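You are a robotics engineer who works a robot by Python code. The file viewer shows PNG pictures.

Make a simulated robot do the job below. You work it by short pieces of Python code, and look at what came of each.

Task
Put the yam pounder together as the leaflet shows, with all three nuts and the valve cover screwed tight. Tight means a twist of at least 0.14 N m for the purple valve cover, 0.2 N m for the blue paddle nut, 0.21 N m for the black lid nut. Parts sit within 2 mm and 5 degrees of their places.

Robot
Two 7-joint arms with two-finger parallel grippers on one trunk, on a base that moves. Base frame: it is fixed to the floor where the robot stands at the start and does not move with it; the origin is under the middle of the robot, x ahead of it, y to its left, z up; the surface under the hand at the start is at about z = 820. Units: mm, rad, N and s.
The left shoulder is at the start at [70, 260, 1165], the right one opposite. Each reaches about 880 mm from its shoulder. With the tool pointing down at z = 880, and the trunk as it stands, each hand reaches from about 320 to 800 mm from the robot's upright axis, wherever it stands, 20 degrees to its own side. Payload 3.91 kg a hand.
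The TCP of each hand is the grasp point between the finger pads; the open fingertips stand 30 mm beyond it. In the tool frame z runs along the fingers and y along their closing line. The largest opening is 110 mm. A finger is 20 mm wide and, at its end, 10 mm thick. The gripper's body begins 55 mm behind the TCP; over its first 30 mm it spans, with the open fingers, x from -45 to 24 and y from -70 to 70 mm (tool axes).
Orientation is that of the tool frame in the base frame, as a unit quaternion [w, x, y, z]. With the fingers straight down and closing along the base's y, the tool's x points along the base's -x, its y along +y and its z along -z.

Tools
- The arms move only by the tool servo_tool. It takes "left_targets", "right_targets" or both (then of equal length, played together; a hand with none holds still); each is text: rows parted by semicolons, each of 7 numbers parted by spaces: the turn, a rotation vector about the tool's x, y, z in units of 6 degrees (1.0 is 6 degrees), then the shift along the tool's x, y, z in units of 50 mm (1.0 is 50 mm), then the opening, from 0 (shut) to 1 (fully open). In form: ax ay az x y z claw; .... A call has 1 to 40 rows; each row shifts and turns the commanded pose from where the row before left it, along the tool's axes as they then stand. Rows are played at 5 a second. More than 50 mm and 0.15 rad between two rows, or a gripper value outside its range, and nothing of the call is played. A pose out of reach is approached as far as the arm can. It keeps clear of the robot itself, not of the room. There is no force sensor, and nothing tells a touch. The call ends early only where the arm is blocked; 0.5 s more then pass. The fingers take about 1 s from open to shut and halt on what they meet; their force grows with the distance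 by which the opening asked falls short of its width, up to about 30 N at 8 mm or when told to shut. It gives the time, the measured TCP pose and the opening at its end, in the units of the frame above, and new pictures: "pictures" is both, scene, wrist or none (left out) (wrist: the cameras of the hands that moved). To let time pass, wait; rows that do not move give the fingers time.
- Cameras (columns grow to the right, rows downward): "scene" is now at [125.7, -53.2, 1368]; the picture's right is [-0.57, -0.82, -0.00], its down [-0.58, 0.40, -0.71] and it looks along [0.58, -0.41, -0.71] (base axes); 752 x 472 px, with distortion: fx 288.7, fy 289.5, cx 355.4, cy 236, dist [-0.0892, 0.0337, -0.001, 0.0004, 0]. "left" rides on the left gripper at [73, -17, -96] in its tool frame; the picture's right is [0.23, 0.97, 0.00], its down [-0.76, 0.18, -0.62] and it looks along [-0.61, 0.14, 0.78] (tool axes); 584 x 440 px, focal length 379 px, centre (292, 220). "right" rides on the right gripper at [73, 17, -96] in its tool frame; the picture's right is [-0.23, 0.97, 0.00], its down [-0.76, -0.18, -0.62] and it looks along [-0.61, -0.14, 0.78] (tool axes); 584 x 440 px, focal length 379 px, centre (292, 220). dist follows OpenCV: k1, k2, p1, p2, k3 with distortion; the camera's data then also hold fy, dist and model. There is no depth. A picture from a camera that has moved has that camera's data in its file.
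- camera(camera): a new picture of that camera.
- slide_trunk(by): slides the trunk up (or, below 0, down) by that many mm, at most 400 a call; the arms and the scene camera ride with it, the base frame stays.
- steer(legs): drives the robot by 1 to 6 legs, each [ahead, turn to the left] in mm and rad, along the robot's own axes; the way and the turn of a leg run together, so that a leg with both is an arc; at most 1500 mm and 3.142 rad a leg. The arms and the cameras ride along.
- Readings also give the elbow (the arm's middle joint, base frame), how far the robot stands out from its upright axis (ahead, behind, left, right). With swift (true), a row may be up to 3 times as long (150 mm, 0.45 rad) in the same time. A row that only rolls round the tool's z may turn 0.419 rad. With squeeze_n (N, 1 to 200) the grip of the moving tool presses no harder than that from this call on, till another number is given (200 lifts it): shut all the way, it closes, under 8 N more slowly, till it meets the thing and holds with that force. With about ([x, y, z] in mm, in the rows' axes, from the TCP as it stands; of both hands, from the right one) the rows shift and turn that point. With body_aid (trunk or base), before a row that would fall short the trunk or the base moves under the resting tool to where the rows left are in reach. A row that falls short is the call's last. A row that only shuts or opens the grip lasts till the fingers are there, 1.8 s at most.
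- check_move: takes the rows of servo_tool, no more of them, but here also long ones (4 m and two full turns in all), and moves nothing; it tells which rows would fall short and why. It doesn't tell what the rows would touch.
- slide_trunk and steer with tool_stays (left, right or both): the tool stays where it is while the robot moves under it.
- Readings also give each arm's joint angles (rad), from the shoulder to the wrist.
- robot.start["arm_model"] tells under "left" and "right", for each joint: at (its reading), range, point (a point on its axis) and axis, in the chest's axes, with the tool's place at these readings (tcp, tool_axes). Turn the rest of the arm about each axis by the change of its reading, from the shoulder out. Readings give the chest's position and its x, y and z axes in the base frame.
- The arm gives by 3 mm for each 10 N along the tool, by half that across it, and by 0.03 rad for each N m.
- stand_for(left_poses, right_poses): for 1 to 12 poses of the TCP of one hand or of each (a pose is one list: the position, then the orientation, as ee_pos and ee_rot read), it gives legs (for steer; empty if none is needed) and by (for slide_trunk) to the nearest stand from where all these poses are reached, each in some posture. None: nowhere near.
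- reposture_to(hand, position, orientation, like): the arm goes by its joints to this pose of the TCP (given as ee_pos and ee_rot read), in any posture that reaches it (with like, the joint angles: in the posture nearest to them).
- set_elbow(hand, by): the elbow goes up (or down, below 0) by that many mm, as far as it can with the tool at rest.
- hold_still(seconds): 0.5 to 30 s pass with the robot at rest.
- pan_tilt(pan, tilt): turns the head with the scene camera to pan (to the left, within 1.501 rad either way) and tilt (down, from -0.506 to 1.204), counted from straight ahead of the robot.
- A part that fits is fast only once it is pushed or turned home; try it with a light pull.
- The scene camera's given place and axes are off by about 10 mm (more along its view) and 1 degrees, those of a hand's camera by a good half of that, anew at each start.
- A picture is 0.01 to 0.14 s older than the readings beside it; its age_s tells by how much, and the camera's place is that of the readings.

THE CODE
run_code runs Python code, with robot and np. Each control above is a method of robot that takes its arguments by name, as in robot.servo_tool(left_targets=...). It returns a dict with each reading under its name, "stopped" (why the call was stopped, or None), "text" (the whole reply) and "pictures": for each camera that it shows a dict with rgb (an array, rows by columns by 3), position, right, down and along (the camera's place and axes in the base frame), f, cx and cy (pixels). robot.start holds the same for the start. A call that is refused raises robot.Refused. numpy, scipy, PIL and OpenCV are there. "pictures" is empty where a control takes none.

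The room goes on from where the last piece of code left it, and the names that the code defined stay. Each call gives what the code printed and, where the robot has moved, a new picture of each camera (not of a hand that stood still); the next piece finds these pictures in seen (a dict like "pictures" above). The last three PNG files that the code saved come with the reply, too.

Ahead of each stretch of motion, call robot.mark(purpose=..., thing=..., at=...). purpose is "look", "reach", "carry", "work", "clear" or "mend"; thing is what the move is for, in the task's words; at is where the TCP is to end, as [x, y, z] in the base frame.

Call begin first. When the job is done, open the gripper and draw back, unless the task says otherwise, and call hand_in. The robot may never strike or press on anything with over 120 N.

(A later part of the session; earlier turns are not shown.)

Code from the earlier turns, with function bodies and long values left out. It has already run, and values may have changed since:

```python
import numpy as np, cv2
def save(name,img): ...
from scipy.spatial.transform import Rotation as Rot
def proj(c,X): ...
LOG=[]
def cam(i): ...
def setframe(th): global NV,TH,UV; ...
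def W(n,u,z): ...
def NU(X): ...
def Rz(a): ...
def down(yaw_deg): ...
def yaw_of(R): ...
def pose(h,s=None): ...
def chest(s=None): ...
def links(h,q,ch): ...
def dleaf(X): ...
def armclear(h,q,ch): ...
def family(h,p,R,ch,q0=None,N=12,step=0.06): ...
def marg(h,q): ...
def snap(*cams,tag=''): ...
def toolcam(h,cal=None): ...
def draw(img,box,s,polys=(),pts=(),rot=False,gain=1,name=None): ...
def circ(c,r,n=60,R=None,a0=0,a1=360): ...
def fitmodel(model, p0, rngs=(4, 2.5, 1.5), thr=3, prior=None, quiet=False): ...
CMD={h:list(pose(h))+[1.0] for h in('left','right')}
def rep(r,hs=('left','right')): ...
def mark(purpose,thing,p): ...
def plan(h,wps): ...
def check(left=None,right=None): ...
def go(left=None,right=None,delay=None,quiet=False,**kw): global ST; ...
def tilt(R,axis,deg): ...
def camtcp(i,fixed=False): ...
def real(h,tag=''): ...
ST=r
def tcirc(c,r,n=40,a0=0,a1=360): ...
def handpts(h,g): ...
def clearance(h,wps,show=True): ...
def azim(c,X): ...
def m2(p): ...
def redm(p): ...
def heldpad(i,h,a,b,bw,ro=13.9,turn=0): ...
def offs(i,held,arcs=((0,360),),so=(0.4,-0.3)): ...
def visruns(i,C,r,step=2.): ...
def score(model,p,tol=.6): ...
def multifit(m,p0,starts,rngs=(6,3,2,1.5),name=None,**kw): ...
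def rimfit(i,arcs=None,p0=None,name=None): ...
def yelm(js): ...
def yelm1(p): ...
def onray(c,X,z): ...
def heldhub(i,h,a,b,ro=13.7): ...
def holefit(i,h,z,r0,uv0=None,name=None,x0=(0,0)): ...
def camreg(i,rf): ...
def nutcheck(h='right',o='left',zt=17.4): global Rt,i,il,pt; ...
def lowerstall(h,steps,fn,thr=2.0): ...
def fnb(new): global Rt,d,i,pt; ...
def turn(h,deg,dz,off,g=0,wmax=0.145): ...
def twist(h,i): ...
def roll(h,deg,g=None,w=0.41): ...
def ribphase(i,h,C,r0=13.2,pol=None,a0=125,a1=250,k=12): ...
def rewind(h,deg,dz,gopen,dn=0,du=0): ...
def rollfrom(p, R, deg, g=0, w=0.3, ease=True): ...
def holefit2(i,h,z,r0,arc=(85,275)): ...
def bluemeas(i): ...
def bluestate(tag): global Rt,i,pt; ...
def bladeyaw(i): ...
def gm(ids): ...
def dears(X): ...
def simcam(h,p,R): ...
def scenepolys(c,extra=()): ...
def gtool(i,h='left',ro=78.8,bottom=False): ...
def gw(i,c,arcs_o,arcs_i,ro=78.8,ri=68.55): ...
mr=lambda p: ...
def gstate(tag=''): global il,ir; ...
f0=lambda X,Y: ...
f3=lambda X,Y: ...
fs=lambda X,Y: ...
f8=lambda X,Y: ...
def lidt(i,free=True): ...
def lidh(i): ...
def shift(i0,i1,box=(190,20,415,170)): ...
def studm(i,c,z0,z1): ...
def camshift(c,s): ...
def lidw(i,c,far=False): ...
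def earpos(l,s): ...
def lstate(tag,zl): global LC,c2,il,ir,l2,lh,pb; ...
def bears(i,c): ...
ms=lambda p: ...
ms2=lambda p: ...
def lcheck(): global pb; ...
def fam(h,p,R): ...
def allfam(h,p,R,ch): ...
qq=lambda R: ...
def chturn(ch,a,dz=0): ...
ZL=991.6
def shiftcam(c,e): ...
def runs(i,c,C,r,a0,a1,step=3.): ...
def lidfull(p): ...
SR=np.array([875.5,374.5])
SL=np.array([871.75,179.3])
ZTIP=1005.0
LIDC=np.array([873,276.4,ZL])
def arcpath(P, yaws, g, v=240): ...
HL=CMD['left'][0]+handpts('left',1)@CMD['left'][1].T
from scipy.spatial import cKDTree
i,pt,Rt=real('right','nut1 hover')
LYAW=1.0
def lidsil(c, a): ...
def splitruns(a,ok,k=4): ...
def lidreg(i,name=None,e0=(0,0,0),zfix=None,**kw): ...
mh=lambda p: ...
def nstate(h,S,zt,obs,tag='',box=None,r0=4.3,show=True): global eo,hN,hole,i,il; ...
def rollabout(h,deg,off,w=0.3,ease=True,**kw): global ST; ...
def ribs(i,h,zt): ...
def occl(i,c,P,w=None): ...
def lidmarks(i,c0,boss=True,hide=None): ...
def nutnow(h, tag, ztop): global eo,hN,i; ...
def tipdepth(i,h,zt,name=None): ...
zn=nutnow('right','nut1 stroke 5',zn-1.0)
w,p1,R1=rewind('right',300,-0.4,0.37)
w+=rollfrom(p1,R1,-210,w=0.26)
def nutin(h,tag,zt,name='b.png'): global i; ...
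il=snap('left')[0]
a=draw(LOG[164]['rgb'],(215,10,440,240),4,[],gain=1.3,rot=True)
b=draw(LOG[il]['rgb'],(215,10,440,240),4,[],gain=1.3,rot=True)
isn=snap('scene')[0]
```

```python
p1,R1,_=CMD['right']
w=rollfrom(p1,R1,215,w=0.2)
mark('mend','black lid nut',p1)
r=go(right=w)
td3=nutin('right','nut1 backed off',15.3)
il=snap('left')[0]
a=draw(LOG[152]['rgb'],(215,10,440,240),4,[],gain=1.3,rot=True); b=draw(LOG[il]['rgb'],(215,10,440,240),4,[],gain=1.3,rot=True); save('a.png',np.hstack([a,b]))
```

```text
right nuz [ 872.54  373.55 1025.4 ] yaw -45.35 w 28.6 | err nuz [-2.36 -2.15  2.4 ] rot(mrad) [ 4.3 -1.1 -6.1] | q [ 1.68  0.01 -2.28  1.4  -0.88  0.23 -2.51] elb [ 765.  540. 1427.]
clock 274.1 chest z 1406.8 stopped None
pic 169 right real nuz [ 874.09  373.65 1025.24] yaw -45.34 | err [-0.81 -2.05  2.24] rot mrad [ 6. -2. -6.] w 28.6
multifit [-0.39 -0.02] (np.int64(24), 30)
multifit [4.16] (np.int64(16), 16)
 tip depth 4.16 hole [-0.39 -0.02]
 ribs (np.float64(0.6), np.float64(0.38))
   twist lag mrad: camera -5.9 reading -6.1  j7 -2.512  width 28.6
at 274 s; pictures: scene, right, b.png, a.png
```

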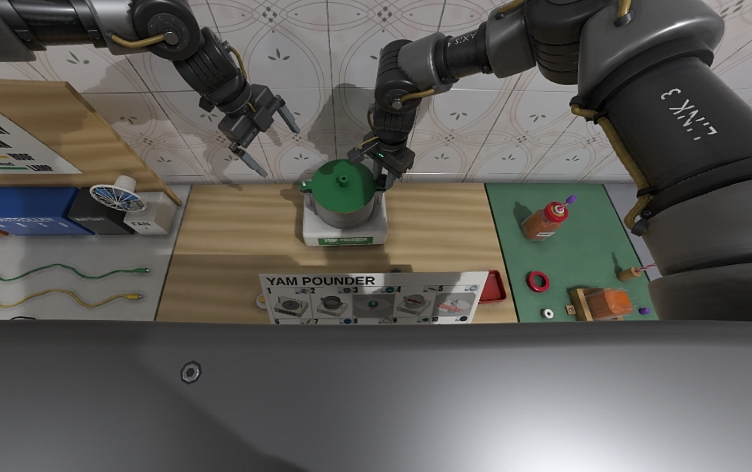

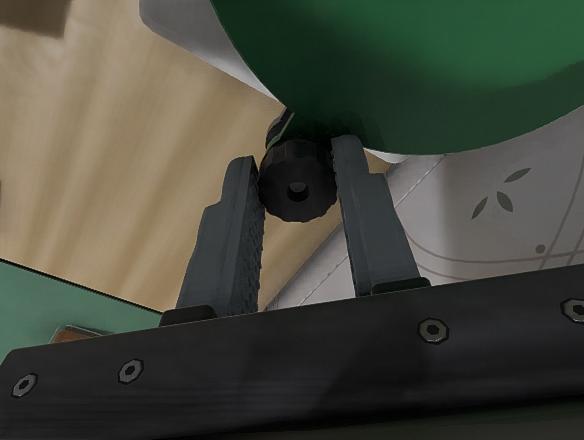

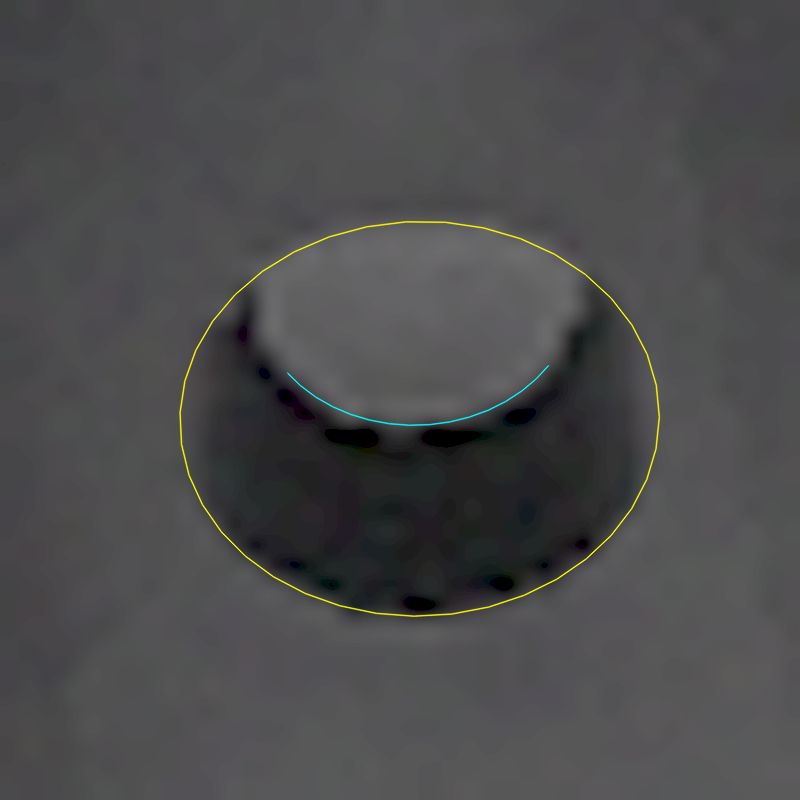

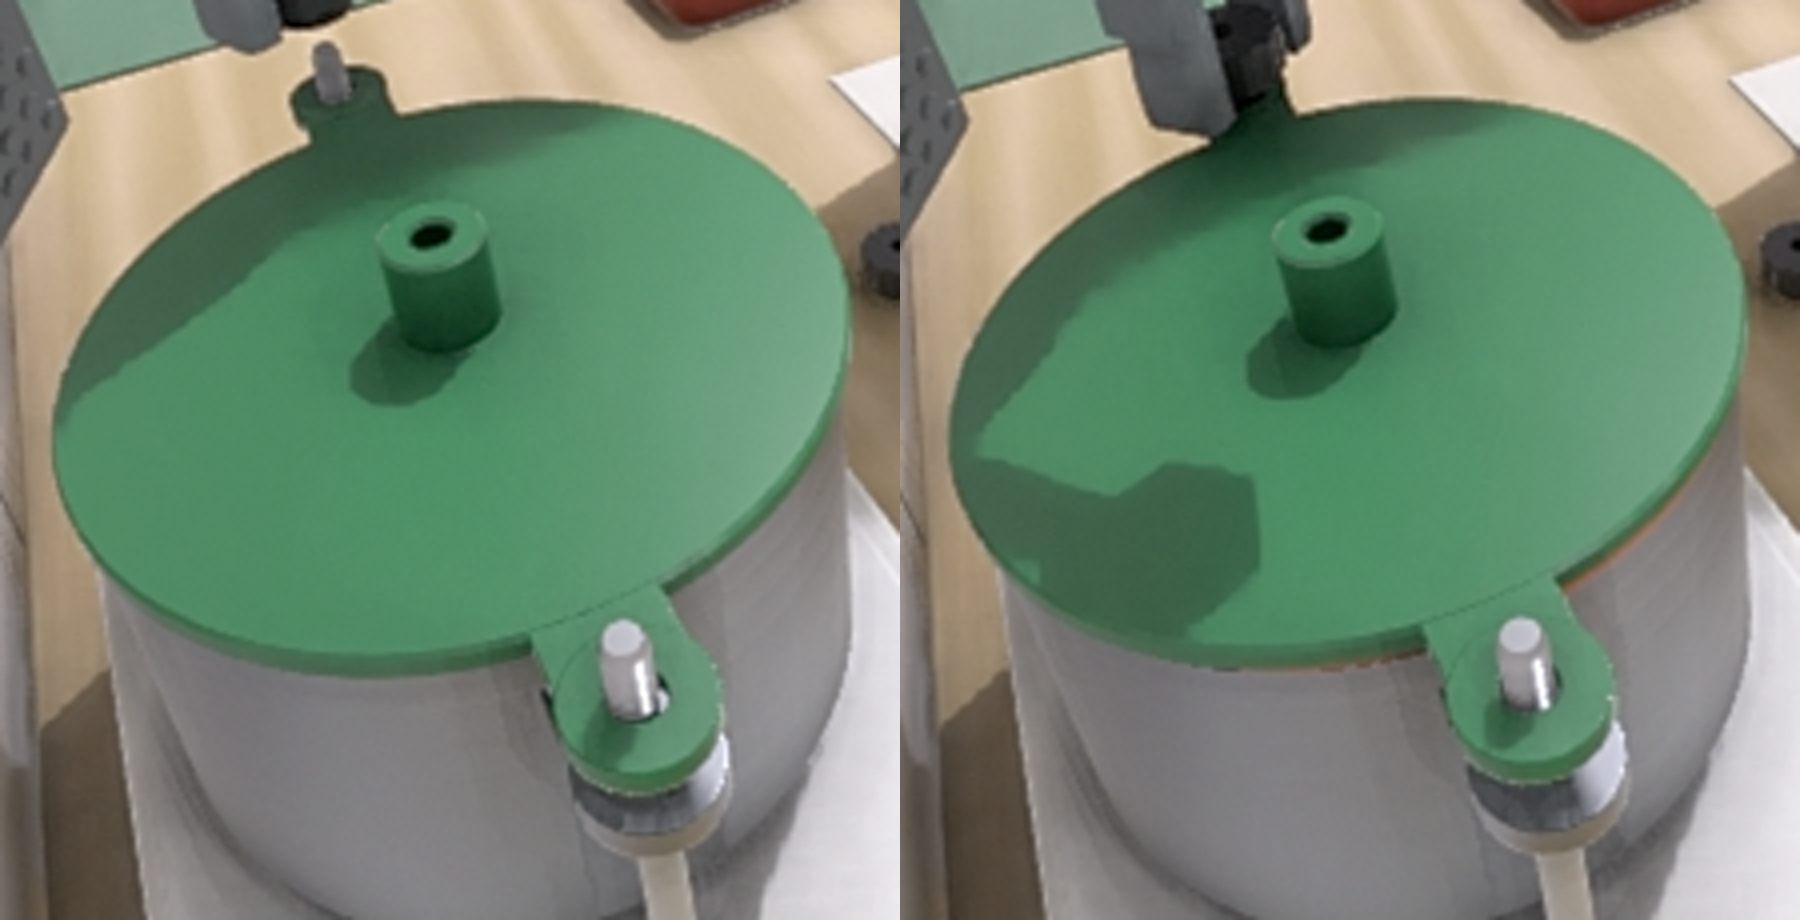

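```python
print([l for l in ST['text'].split('\n') if 'allow' in l])
p1,R1,_=CMD['right']
r=go(right=rollfrom(p1,R1,22,w=0.13,ease=False))
il=snap('left')[0]
def earlift(il,ref=152):
    # height of the left ear against the reference picture, with the stud tip as the fixed mark
    out=[]
    for k in(ref,il):
        c=shiftcam(cam(ref),[0.37,-0.74,-0.69])
        mt=lambda p:[(k,camshift(c,p),circ(W(*SL,ZTIP),2.9,20),None)]
        s=fitmodel(mt,[0,0],rngs=(2.5,1.5),quiet=True); c=camshift(c,s); E=W(*earpos(list(LIDC)+[LYAW],-1),ZL); az=azim(c,E)
        me=lambda p:[(k,c,circ(E+W(p[0],0,p[1]-5),13,24,a0=az-75,a1=az+75),None),(k,c,circ(E+W(p[0],0,p[1]-.3),12.8,24,a0=az-60,a1=az+60),None)]
        out.append(fitmodel(me,[0,0],rngs=(3,2,1.5),quiet=True,thr=1.5))
    print('ear dn,dz',out[1]-out[0]); return out
earlift(170); earlift(il)
a=draw(LOG[152]['rgb'],(215,10,440,240),4,[],gain=1.3,rot=True); b=draw(LOG[il]['rgb'],(215,10,440,240),4,[],gain=1.3,rot=True); save('a.png',np.hstack([a,b]))
```

```text
["right joints allow a turn about the tool's z of: [5.76, -0.524]"]
right nuz [ 872.42  373.8  1025.4 ] yaw -23.54 w 28.6 | err nuz [-2.48 -1.9   2.4 ] rot(mrad) [ 2.1 -1.9 -9.5] | q [ 1.71 -0.02 -2.36  1.41 -0.8   0.26 -2.84] elb [ 767.  532. 1440.]
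clock 275.0 chest z 1406.8 stopped None
ear dn,dz [-0.16  2.37]
ear dn,dz [0.69 1.09]
at 275 s; pictures: scene, right, a.png
```

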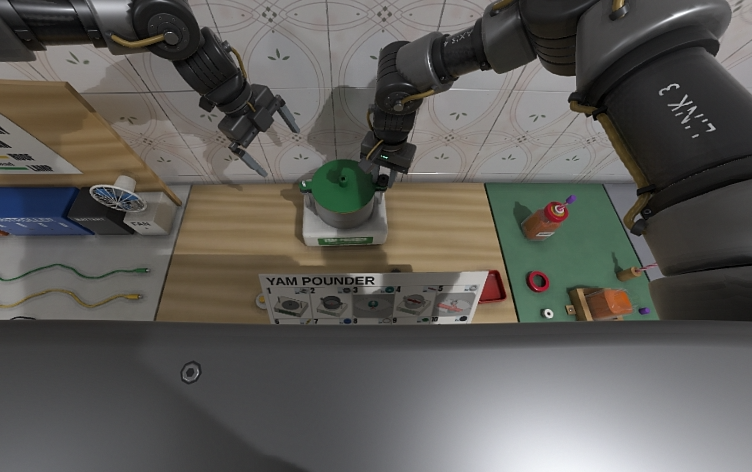

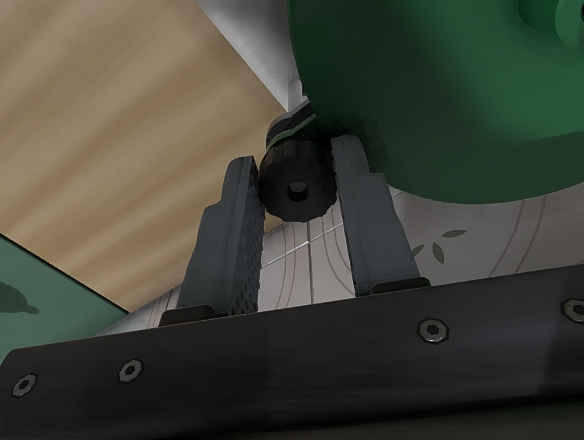

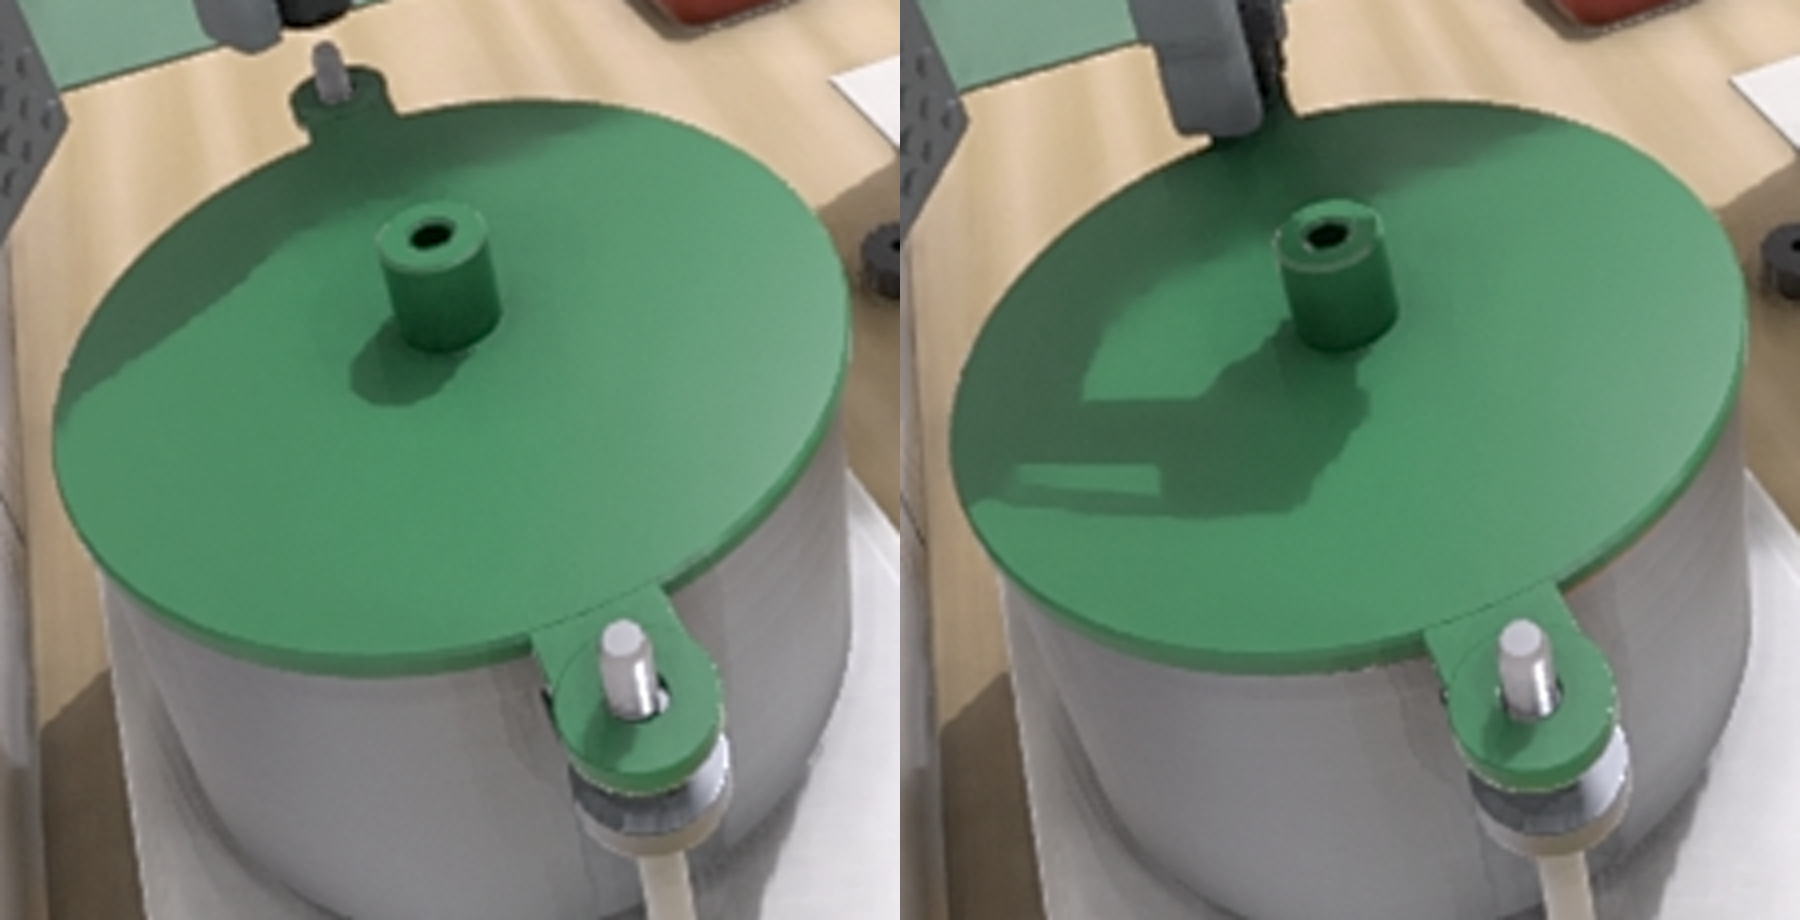

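```python
ch=chest()
obs=[]
for k in(151,153,155,157,147,152):
    c=cam(k); m=lambda p:[(k,c,circ(W(p[0],p[1],835.8),4.3,30),[1/3]*3)]
    p=multifit(m,[694,413.5],[np.array([a,b]) for a in(-3,0,3) for b in(-3,0,3)],rngs=(3,2,1.5))
for a in(-0.12,-0.16,-0.2):
    c_=chturn(ch,a); print(a)
    for h,p,R,q0 in(('left',W(694,413.5,853),down(-180),[1.03,-0.3,-1.97,1,-1.14,-0.32,-0.17]),('right',W(*SR,1024),down(90),[1.6,0,-2.1,1.3,-1,.1,1.3]),('left',W(*SL,1030),down(-180),[1.6,0,-2.1,1.3,-1,.1,-.2]),('left',W(625,62.5,865),down(-120),[1.2,.5,-2.1,1.9,-.7,-.4,.2]),('left',W(509,42,865),down(-120),[1.0,.8,-2.1,2.1,-.5,-.6,.2])):
        F=[q for q in family(h,p,R,c_,np.array(q0)) if q[2]<-1.0]
        if not F: print('  ',h,NU(p),None); continue
        q=max(F,key=lambda q:marg(h,q)); print('  ',h,NU(p),round(marg(h,q),2),round(armclear(h,q,c_)),q,NU(links(h,q,c_)[3]).round())
```

```text
multifit [690.08 413.72] (np.int64(30), 30)
multifit [690.67 413.88] (np.int64(30), 30)
multifit [690.32 413.85] (np.int64(30), 30)
multifit [690.2  414.61] (np.int64(30), 30)
multifit [688.49 417.19] (np.int64(30), 30)
multifit [688.33 417.07] (np.int64(30), 30)
-0.12
   left [694.  413.5 853. ] 0.21 98 [ 0.93 -0.19 -1.7   1.09 -1.26 -0.55 -0.19] [ 702.  187. 1185.]
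   right [ 875.5  374.5 1024. ] 0.29 277 [ 1.52 -0.11 -2.    1.11 -1.17  0.14  1.12] [ 734.  543. 1376.]
   left [ 871.75  179.3  1030.  ] 0.43 275 [ 1.64  0.36 -2.13  1.64 -1.04  0.03 -0.16] [ 804.  -12. 1415.]
   left [625.   62.5 865. ] 0.45 70 [ 0.93  0.75 -1.94  2.06 -1.01 -0.78  0.79] [ 690. -158. 1220.]
   left [509.  42. 865.] 0.28 92 [ 0.41  0.86 -1.56  2.23 -1.17 -1.11  0.73] [ 573. -203. 1158.]
-0.16
   left [694.  413.5 853. ] 0.24 98 [ 0.99 -0.16 -1.8   1.16 -1.22 -0.48 -0.09] [ 720.  193. 1198.]
   right [ 875.5  374.5 1024. ] 0.24 277 [ 1.49 -0.16 -1.94  1.01 -1.22  0.12  1.03] [ 722.  537. 1366.]
   left [ 871.75  179.3  1030.  ] 0.43 275 [ 1.64  0.41 -2.13  1.69 -1.04  0.01 -0.14] [ 813.  -14. 1416.]
   left [625.   62.5 865. ] 0.43 70 [ 0.85  0.8  -1.85  2.08 -1.03 -0.81  0.78] [ 688. -162. 1213.]
   left [509.  42. 865.] 0.28 92 [ 0.24  0.89 -1.37  2.24 -1.18 -1.14  0.66] [ 555. -209. 1153.]
-0.2
   left [694.  413.5 853. ] 0.27 98 [ 1.02 -0.13 -1.86  1.22 -1.18 -0.44 -0.  ] [ 736.  199. 1206.]
   right [ 875.5  374.5 1024. ] 0.17 277 [ 1.46 -0.23 -1.89  0.9  -1.27  0.09  0.94] [ 709.  528. 1356.]
   left [ 871.75  179.3  1030.  ] 0.43 275 [ 1.65  0.47 -2.14  1.73 -1.04 -0.02 -0.11] [ 821.  -16. 1416.]
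   left [625.   62.5 865. ] 0.41 70 [ 0.77  0.85 -1.77  2.1  -1.05 -0.84  0.76] [ 687. -165. 1208.]
   left [509.  42. 865.] 0.27 92 [ 0.03  0.9  -1.12  2.24 -1.19 -1.16  0.56] [ 530. -213. 1149.]
at 275 s; pictures: none, as the robot has not moved
```

```python
TURN=-0.16
AX=np.array(list(ST['robot x, y, heading'][:2])+[0.])
PRO=W(866,425,1100); RRO=tilt(down(97),NV,22)
Qi=Rz(-TURN); ppre=AX+Qi@(PRO-AX); Rpre=Qi@RRO; print(NU(ppre),yaw_of(Rpre))
p0,R0,_=CMD['right']; pu=W(875,375,1066)
wr=[(None,None,0.38),(pu,None,0.45,150)]+[(pu,down(335-205*k/9),0.45+.55*k/9,240,0.42) for k in range(1,10)]+[(ppre,Rpre,1.0,120)]
clearance('right',wr); print(check(right=wr))
print('to left hand',min(cKDTree(HL).query(p+handpts('right',g)@R.T)[0].min() for p,R,g in plan('right',wr)))
HR=ppre+handpts('right',1)@Rpre.T
for a in np.linspace(0,TURN,5):
    Q=Rz(a); print('%.2f wall'%a,[round(1011-((AX+(H-AX)@Q.T)@NV).max()) for H in(HL,HR)],'low',HL[:,2].min().round(),HR[:,2].min().round())
c=simcam('right',PRO,RRO); draw(LOG[124]['rgb'],(0,0,584,440),2,[proj(c,X) for X in(circ(W(873,276.3,991.5),80),circ(W(*SL,992),13),circ(W(*SL,1035),14),circ(W(*SR,1009),14),circ(W(873,276.3,1014),11))],name='a.png')
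```

```text
[ 879.76  336.85 1100.  ] 106.71096338525376
right 17 rows; clear: leaflet 162 arm 229 wall 15 studs 18 base 93 bowl 9 table 174 | joints 0.06 j7 0.14 ok 1 end q [ 1.41  0.25 -1.48  1.36 -1.29  0.07  0.79]
every row is in reach
to left hand 70.60049911213208
0.00 wall [57, 48] low 1086.0 1065.0
-0.04 wall [49, 52] low 1086.0 1065.0
-0.08 wall [39, 57] low 1086.0 1065.0
-0.12 wall [30, 63] low 1086.0 1065.0
-0.16 wall [22, 70] low 1086.0 1065.0
at 275 s; pictures: scene, a.png
```

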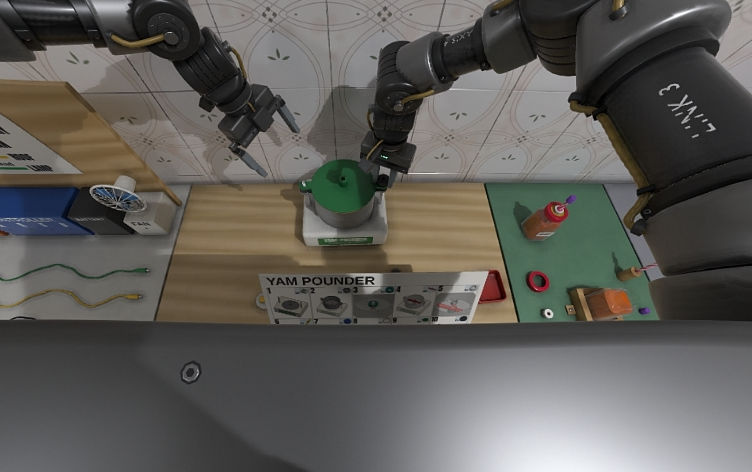

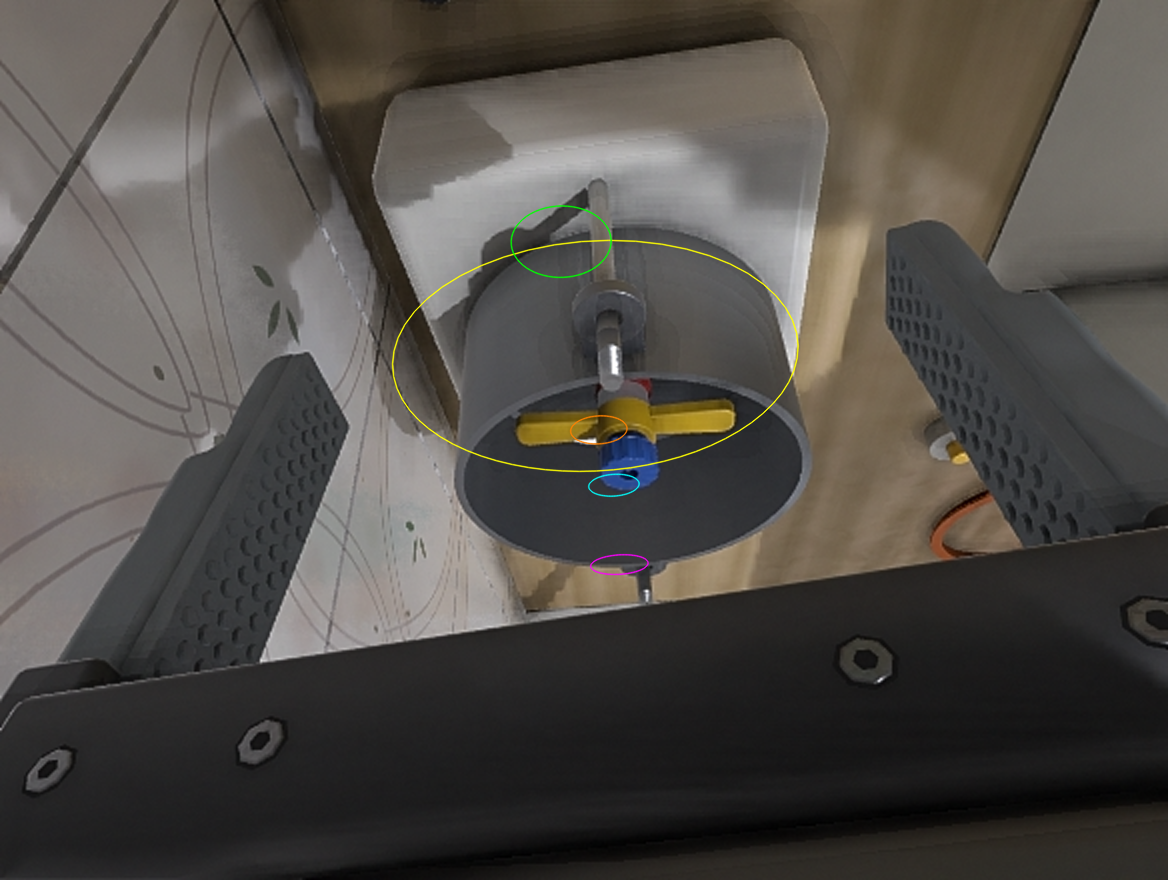

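```python
PRO=W(895,455,1105); RRO=tilt(down(92),NV,22)
pu=W(875,378,1066)
wr=[(None,None,0.38),(pu,None,0.45,150)]+[(pu,down(335-205*k/9),0.45+.55*k/9,240,0.42) for k in range(1,10)]+[(PRO,RRO,1.0,120)]
clearance('right',wr); print(check(right=wr))
HR=PRO+handpts('right',1)@RRO.T; kd=cKDTree(HR)
N2=np.array([690.2,414.5]); R2=down(-180)
wl=[(W(790,230,1130),down(-150),0.7,200),(W(712,385,1075),R2,0.45,200),(W(692,412,990),R2,0.42,180),(W(*N2,900),R2,0.42,150)]
sq=plan('left',wl); print('left path to right hand',min(kd.query(p+handpts('left',g)@R.T)[0].min() for p,R,g in sq),'leaflet',min(dleaf(p+handpts('left',g)@R.T).min() for p,R,g in sq))
def dlid(X):
    a=np.c_[X@NV,X@UV,X[:,2]]; r=np.hypot(a[:,0]-LIDC[0],a[:,1]-LIDC[1])
    f=lambda r,R_,z:np.hypot(np.maximum(r-R_,0),np.maximum(a[:,2]-z,0)).min()
    return min(f(r,80.5,ZL),f(r,11,ZL+23),f(np.hypot(a[:,0]-SR[0],a[:,1]-SR[1]),15,1010))
print('lid',min(dlid(p+handpts('left',g)@R.T) for p,R,g in sq))
c_=chturn(ch,TURN); F=[q for q in family('right',PRO,RRO,c_,np.array([1.6,0.3,-2,1.4,-1,.1,1]))]; q=max(F,key=lambda q:marg('right',q)); print(marg('right',q),q)
c=simcam('right',PRO,RRO); draw(LOG[124]['rgb'],(0,0,584,440),2,[proj(c,X) for X in(circ(W(873,276.3,991.5),80),circ(W(*SL,992),13),circ(W(*SL,1035),14),circ(W(*SR,1009),14),circ(W(873,276.3,1014),11))],name='a.png')
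```

```text
right 19 rows; clear: leaflet 162 arm 229 wall 15 studs 18 base 93 bowl 9 table 174 | joints 0.07 j7 0.14 ok 1 end q [ 1.41  0.51 -1.45  1.46 -1.29  0.09  0.88]
every row is in reach
left path to right hand 29.172753220289145 leaflet 37.21343843291016
lid 34.08904834232628
0.5686347997123784 [ 1.65  0.23 -1.96  1.32 -0.9   0.39  0.98]
at 275 s; pictures: scene, a.png
```

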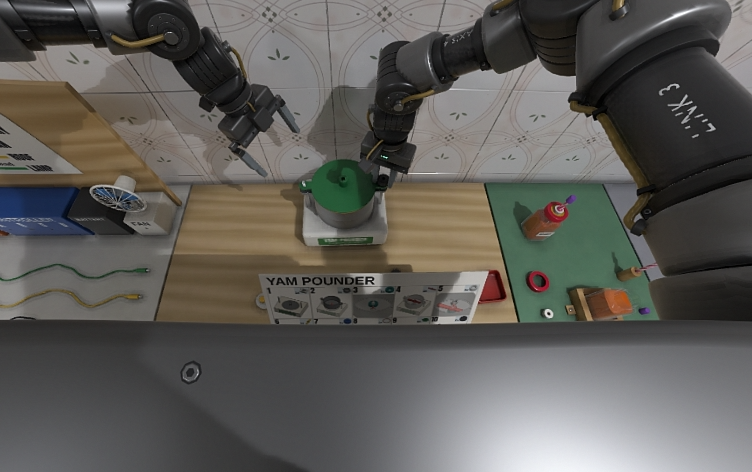

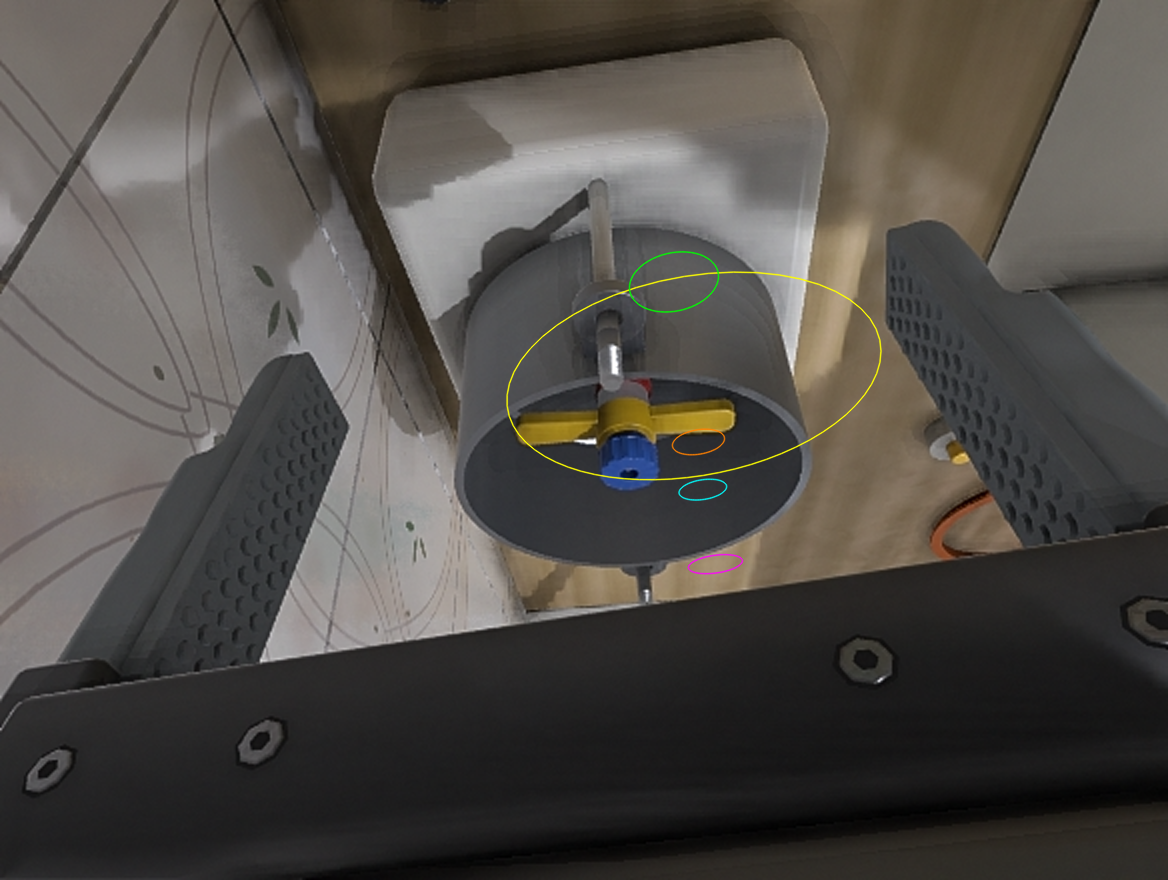

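```python
PRO=W(903,466,1105); RRO=tilt(down(98),NV,22)
wr=[(None,None,0.38),(pu,None,0.45,150)]+[(pu,down(335-200*k/9),0.45+.55*k/9,240,0.42) for k in range(1,10)]+[(PRO,RRO,1.0,120)]
clearance('right',wr)
mark('clear','black lid nut',PRO)
go(right=wr)
ir,_,_=real('right','right watch'); il=snap('left')[0]; earlift(il)
draw(LOG[ir]['rgb'],(220,100,460,300),7,[],gain=1.3,name='a.png',rot=True)
```

```text
right 19 rows; clear: leaflet 162 arm 229 wall 14 studs 18 base 93 bowl 9 table 174 | joints 0.08 j7 0.14 ok 1 end q [ 1.42  0.52 -1.48  1.42 -1.28  0.12  0.74]
right nuz [ 902.61  465.83 1108.5 ] yaw 97.86 w 109.8 | err nuz [-0.39 -0.17  3.5 ] rot(mrad) [  0.4  -1.5 -12.6] | q [ 1.54  0.53 -1.69  1.48 -1.11  0.21  0.84] elb [ 729.  726. 1390.]
clock 279.6 chest z 1405.2 stopped None
pic 172 right real nuz [ 903.03  464.54 1107.6 ] yaw 97.83 | err [ 0.03 -1.46  2.6 ] rot mrad [  0.7  -2.1 -13. ] w 109.8
ear dn,dz [0.78 0.78]
at 280 s; pictures: scene, right, a.png
```

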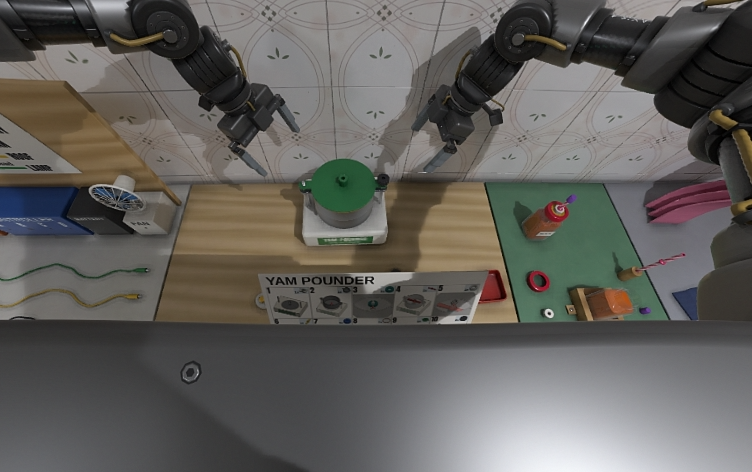

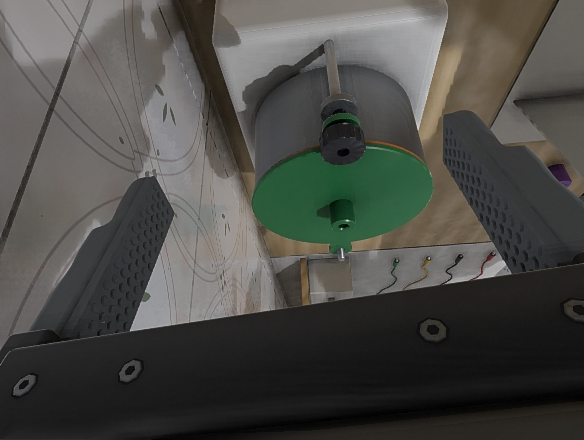

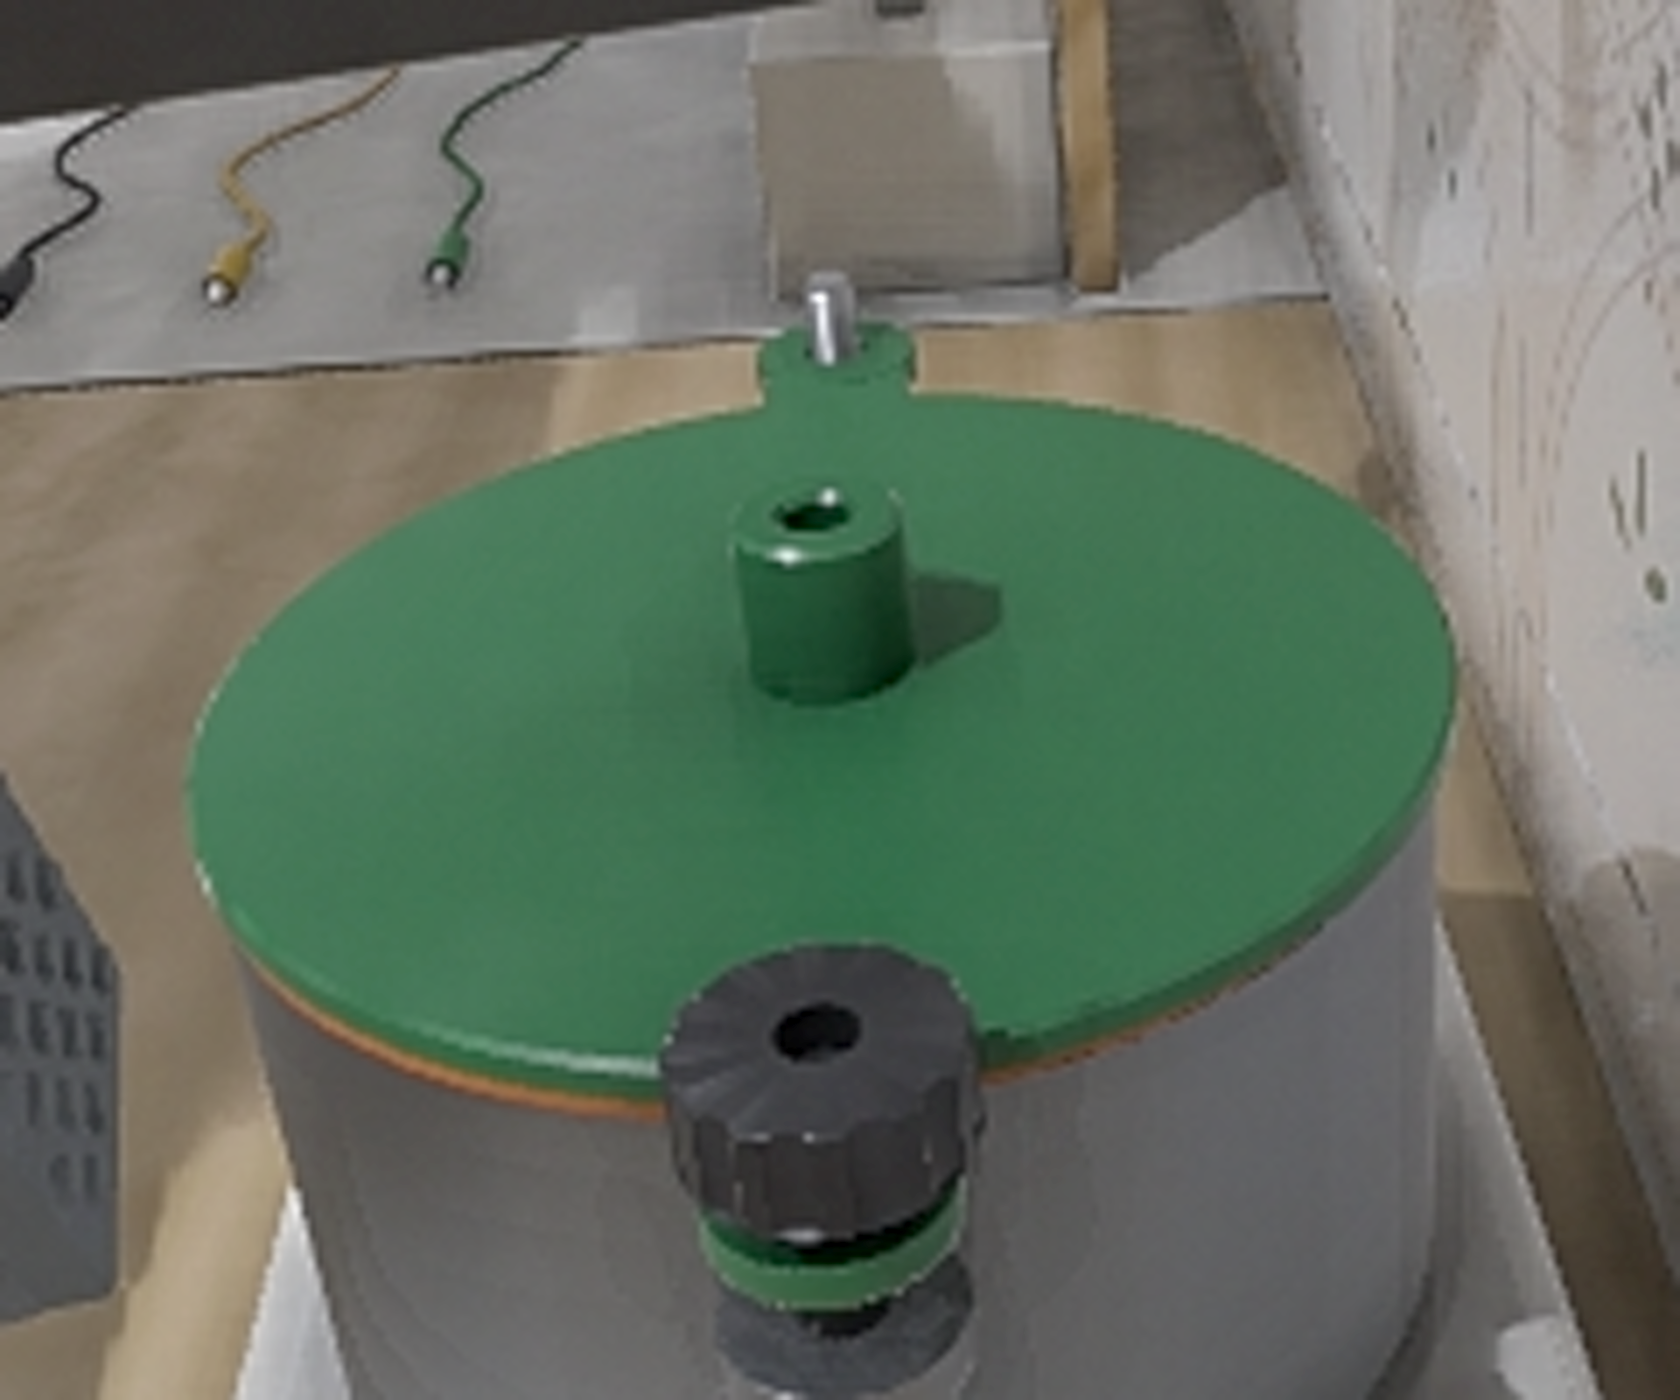

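```python
mark('reach','second black lid nut',W(*N2,853))
before={h:pose(h) for h in('left','right')}
r=robot.steer(legs=[[0,TURN]],tool_stays='both'); ST=r; print(r['text'])
rep(r)
for h in('left','right'):
    p,R=pose(h); print(h,'moved',NU(p-before[h][0]),NU(Rot.from_matrix(R@before[h][1].T).as_rotvec()*1000))
```

```text
clock: 282.0
left_ee_pos: [781.0, -426.1, 1131.3]
left_ee_rot: [0.139, 0.939, 0.296, -0.105]
left_width: 109.7
left_joint angles: [1.688, 0.829, -1.861, 1.862, -1.023, 0.14, 0.618]
left_elbow: [764.8, -113.0, 1429.6]
right_ee_pos: [689.7, -746.6, 1107.4]
right_ee_rot: [0.163, -0.613, 0.767, 0.098]
right_width: 109.8
right_joint angles: [1.546, 0.251, -1.723, 1.22, -1.129, 0.297, 0.712]
right_elbow: [420.0, -886.8, 1394.5]
trunk travel left (down, up): [-918.0, 22.0]
robot x, y, heading: [203.9, -386.0, -0.53]
stands out: [676.0, 284.0, 595.0, 400.0]
chest position: [204.0, -386.4, 1406.7]
chest axes: [[0.8633, -0.5047, -0.0002], [0.5047, 0.8633, 0.0003], [0.0, -0.0004, 1.0]]
head pan, tilt: [0.002, 1.098]
left nuz [ 879.63  133.34 1131.3 ] yaw -126.72 w 109.7 | err nuz [-0.37 -1.66  1.3 ] rot(mrad) [-1.2  2.6  0.3] | q [ 1.69  0.83 -1.86  1.86 -1.02  0.14  0.62] elb [ 757. -155. 1430.]
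right nuz [ 903.43  465.74 1107.4 ] yaw 97.85 w 109.8 | err nuz [ 0.43 -0.26  2.4 ] rot(mrad) [ -1.3  -2.5 -12.4] | q [ 1.55  0.25 -1.72  1.22 -1.13  0.3   0.71] elb [ 698.  690. 1394.]
clock 282.0 chest z 1406.7 stopped None
left moved [ 1.23 -0.13  1.2 ] [-0.26  2.43  2.37]
right moved [ 0.82 -0.09 -1.1 ] [-1.68 -1.02  0.2 ]
at 282 s; pictures: scene
```

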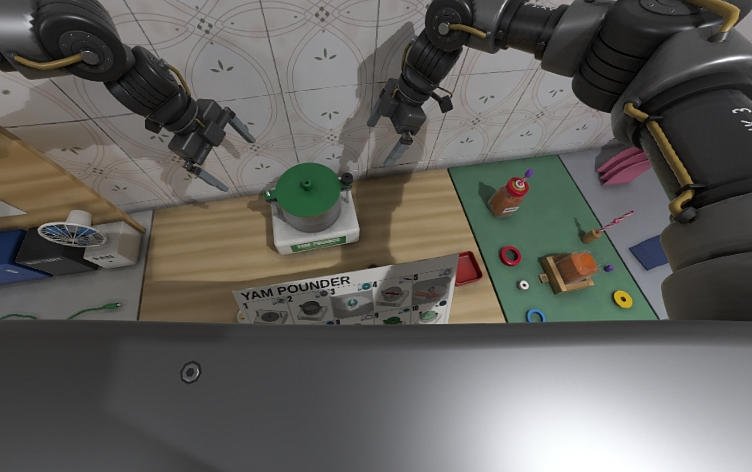

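```python
il,ir=snap('left','right',tag='after turn')
print(lidreg(il),lidreg(ir))
c=cam(il); m=lambda p:[(il,c,circ(W(p[0],p[1],835.8),4.3,30),[1/3]*3)]
multifit(m,[690,415],[np.array([a,b]) for a in(-3,0,3) for b in(-3,0,3)],rngs=(3,2,1.5))
HR=CMD['right'][0]+handpts('right',1)@CMD['right'][1].T; kd=cKDTree(HR)
wl=[(W(785,235,1115),down(-150),0.7,200),(W(708,385,1050),R2,0.45,200),(W(694,412,985),R2,0.42,180),(W(*N2,900),R2,0.42,150)]
o=clearance('left',wl); print(check(left=wl+[(W(*N2,853),R2)]))
sq=plan('left',wl); print('to right hand',min(kd.query(p+handpts('left',g)@R.T)[0].min() for p,R,g in sq),'lid',min(dlid(p+handpts('left',g)@R.T) for p,R,g in sq))
print(o[::2,[0,1,7]].round(2).T)
```

```text
multifit [ 0.57 -0.2  -1.83] (np.int64(245), 273)
multifit [-0.27 -0.65 -0.78] (np.int64(239), 273)
[ 0.57 -0.2  -1.83] [-0.27 -0.65 -0.78]
multifit [686.7  417.07] (np.int64(30), 30)
left 14 rows; clear: leaflet 37 arm 35 wall 66 studs 69 base 80 bowl 36 table 51 | joints 0.15 j7 2.20 ok 1 end q [ 1.29 -0.25 -2.16  1.41 -1.02 -0.19  0.3 ]
every row is in reach
to right hand 46.32229425156367 lid 34.08904834232628
[[198.51 177.92 158.32 139.83 122.72 106.61  91.34  77.06  64.07  52.5   45.93  40.49  39.13  37.83]
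 [263.85 244.31 224.13 202.94 181.94 161.81 141.67 121.54 101.41  77.97  54.1   40.    37.12  35.84]
 [  0.41   0.36   0.3    0.25   0.23   0.24   0.25   0.26   0.27   0.27   0.22   0.19   0.17   0.16]]
at 282 s; pictures: scene
```

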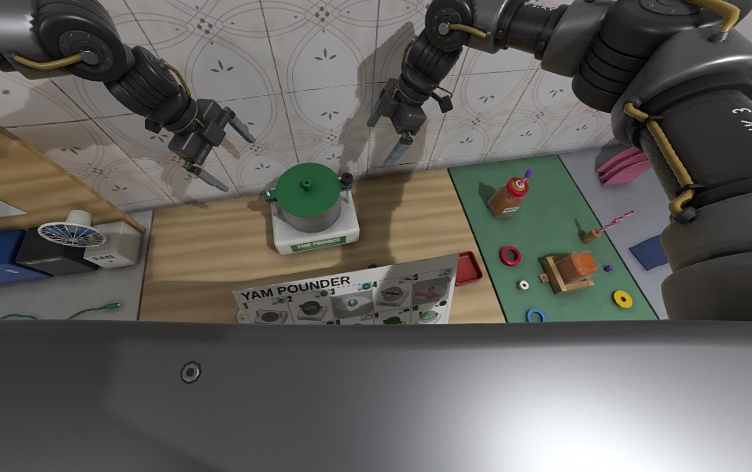

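```python
mark('reach','second black lid nut',W(*N2,853))
go(left=wl)
i,pt,Rt=real('left','above nut2')
c=cam(i); m=lambda p:[(i,c,circ(W(p[0],p[1],835.8),4.3,30),[1/3]*3)]
pN=multifit(m,[690,414.5],[np.array([a,b]) for a in(-3,0,3) for b in(-3,0,3)],rngs=(4,2.5,1.5))
pc,Rcm=camtcp(i); dN=Rcm.T@(W(*pN,835.8)-pc); print('in tool',dN)
ch=chest(); q=np.array(ST['left_joint angles']); print('arm-leaflet',armclear('left',q,ch),[NU(x).round() for x in links('left',q,ch)])
isn=snap('scene')[0]; draw(LOG[isn]['rgb'],(150,60,500,330),4,[],gain=1.4,name='a.png')
```

```text
left nuz [690.05 413.35 901.7 ] yaw 179.71 w 46.0 | err nuz [-0.15 -1.15  1.7 ] rot(mrad) [-1.6  2.3 -5. ] | q [ 1.25 -0.22 -2.08  1.4  -1.09 -0.25  0.25] elb [ 755.  218. 1278.]
clock 285.3 chest z 1407.2 stopped None
pic 176 left real nuz [689.8  412.55 900.8 ] yaw 179.78 | err [-0.4  -1.95  0.8 ] rot mrad [-3.3  3.7 -3.8] w 46.0
multifit [688.59 412.77] (np.int64(30), 30)
in tool [-1.41  0.18 64.77]
arm-leaflet 82.58913317917272 [array([ 426.,  121., 1407.]), array([ 439.,   50., 1407.]), array([ 538.,   92., 1372.]), array([ 754.,  216., 1277.]), array([ 708.,  417., 1166.]), array([ 690.,  413., 1091.]), array([ 690.,  413., 1036.]), array([690., 413., 901.])]
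at 285 s; pictures: scene, left, a.png
```

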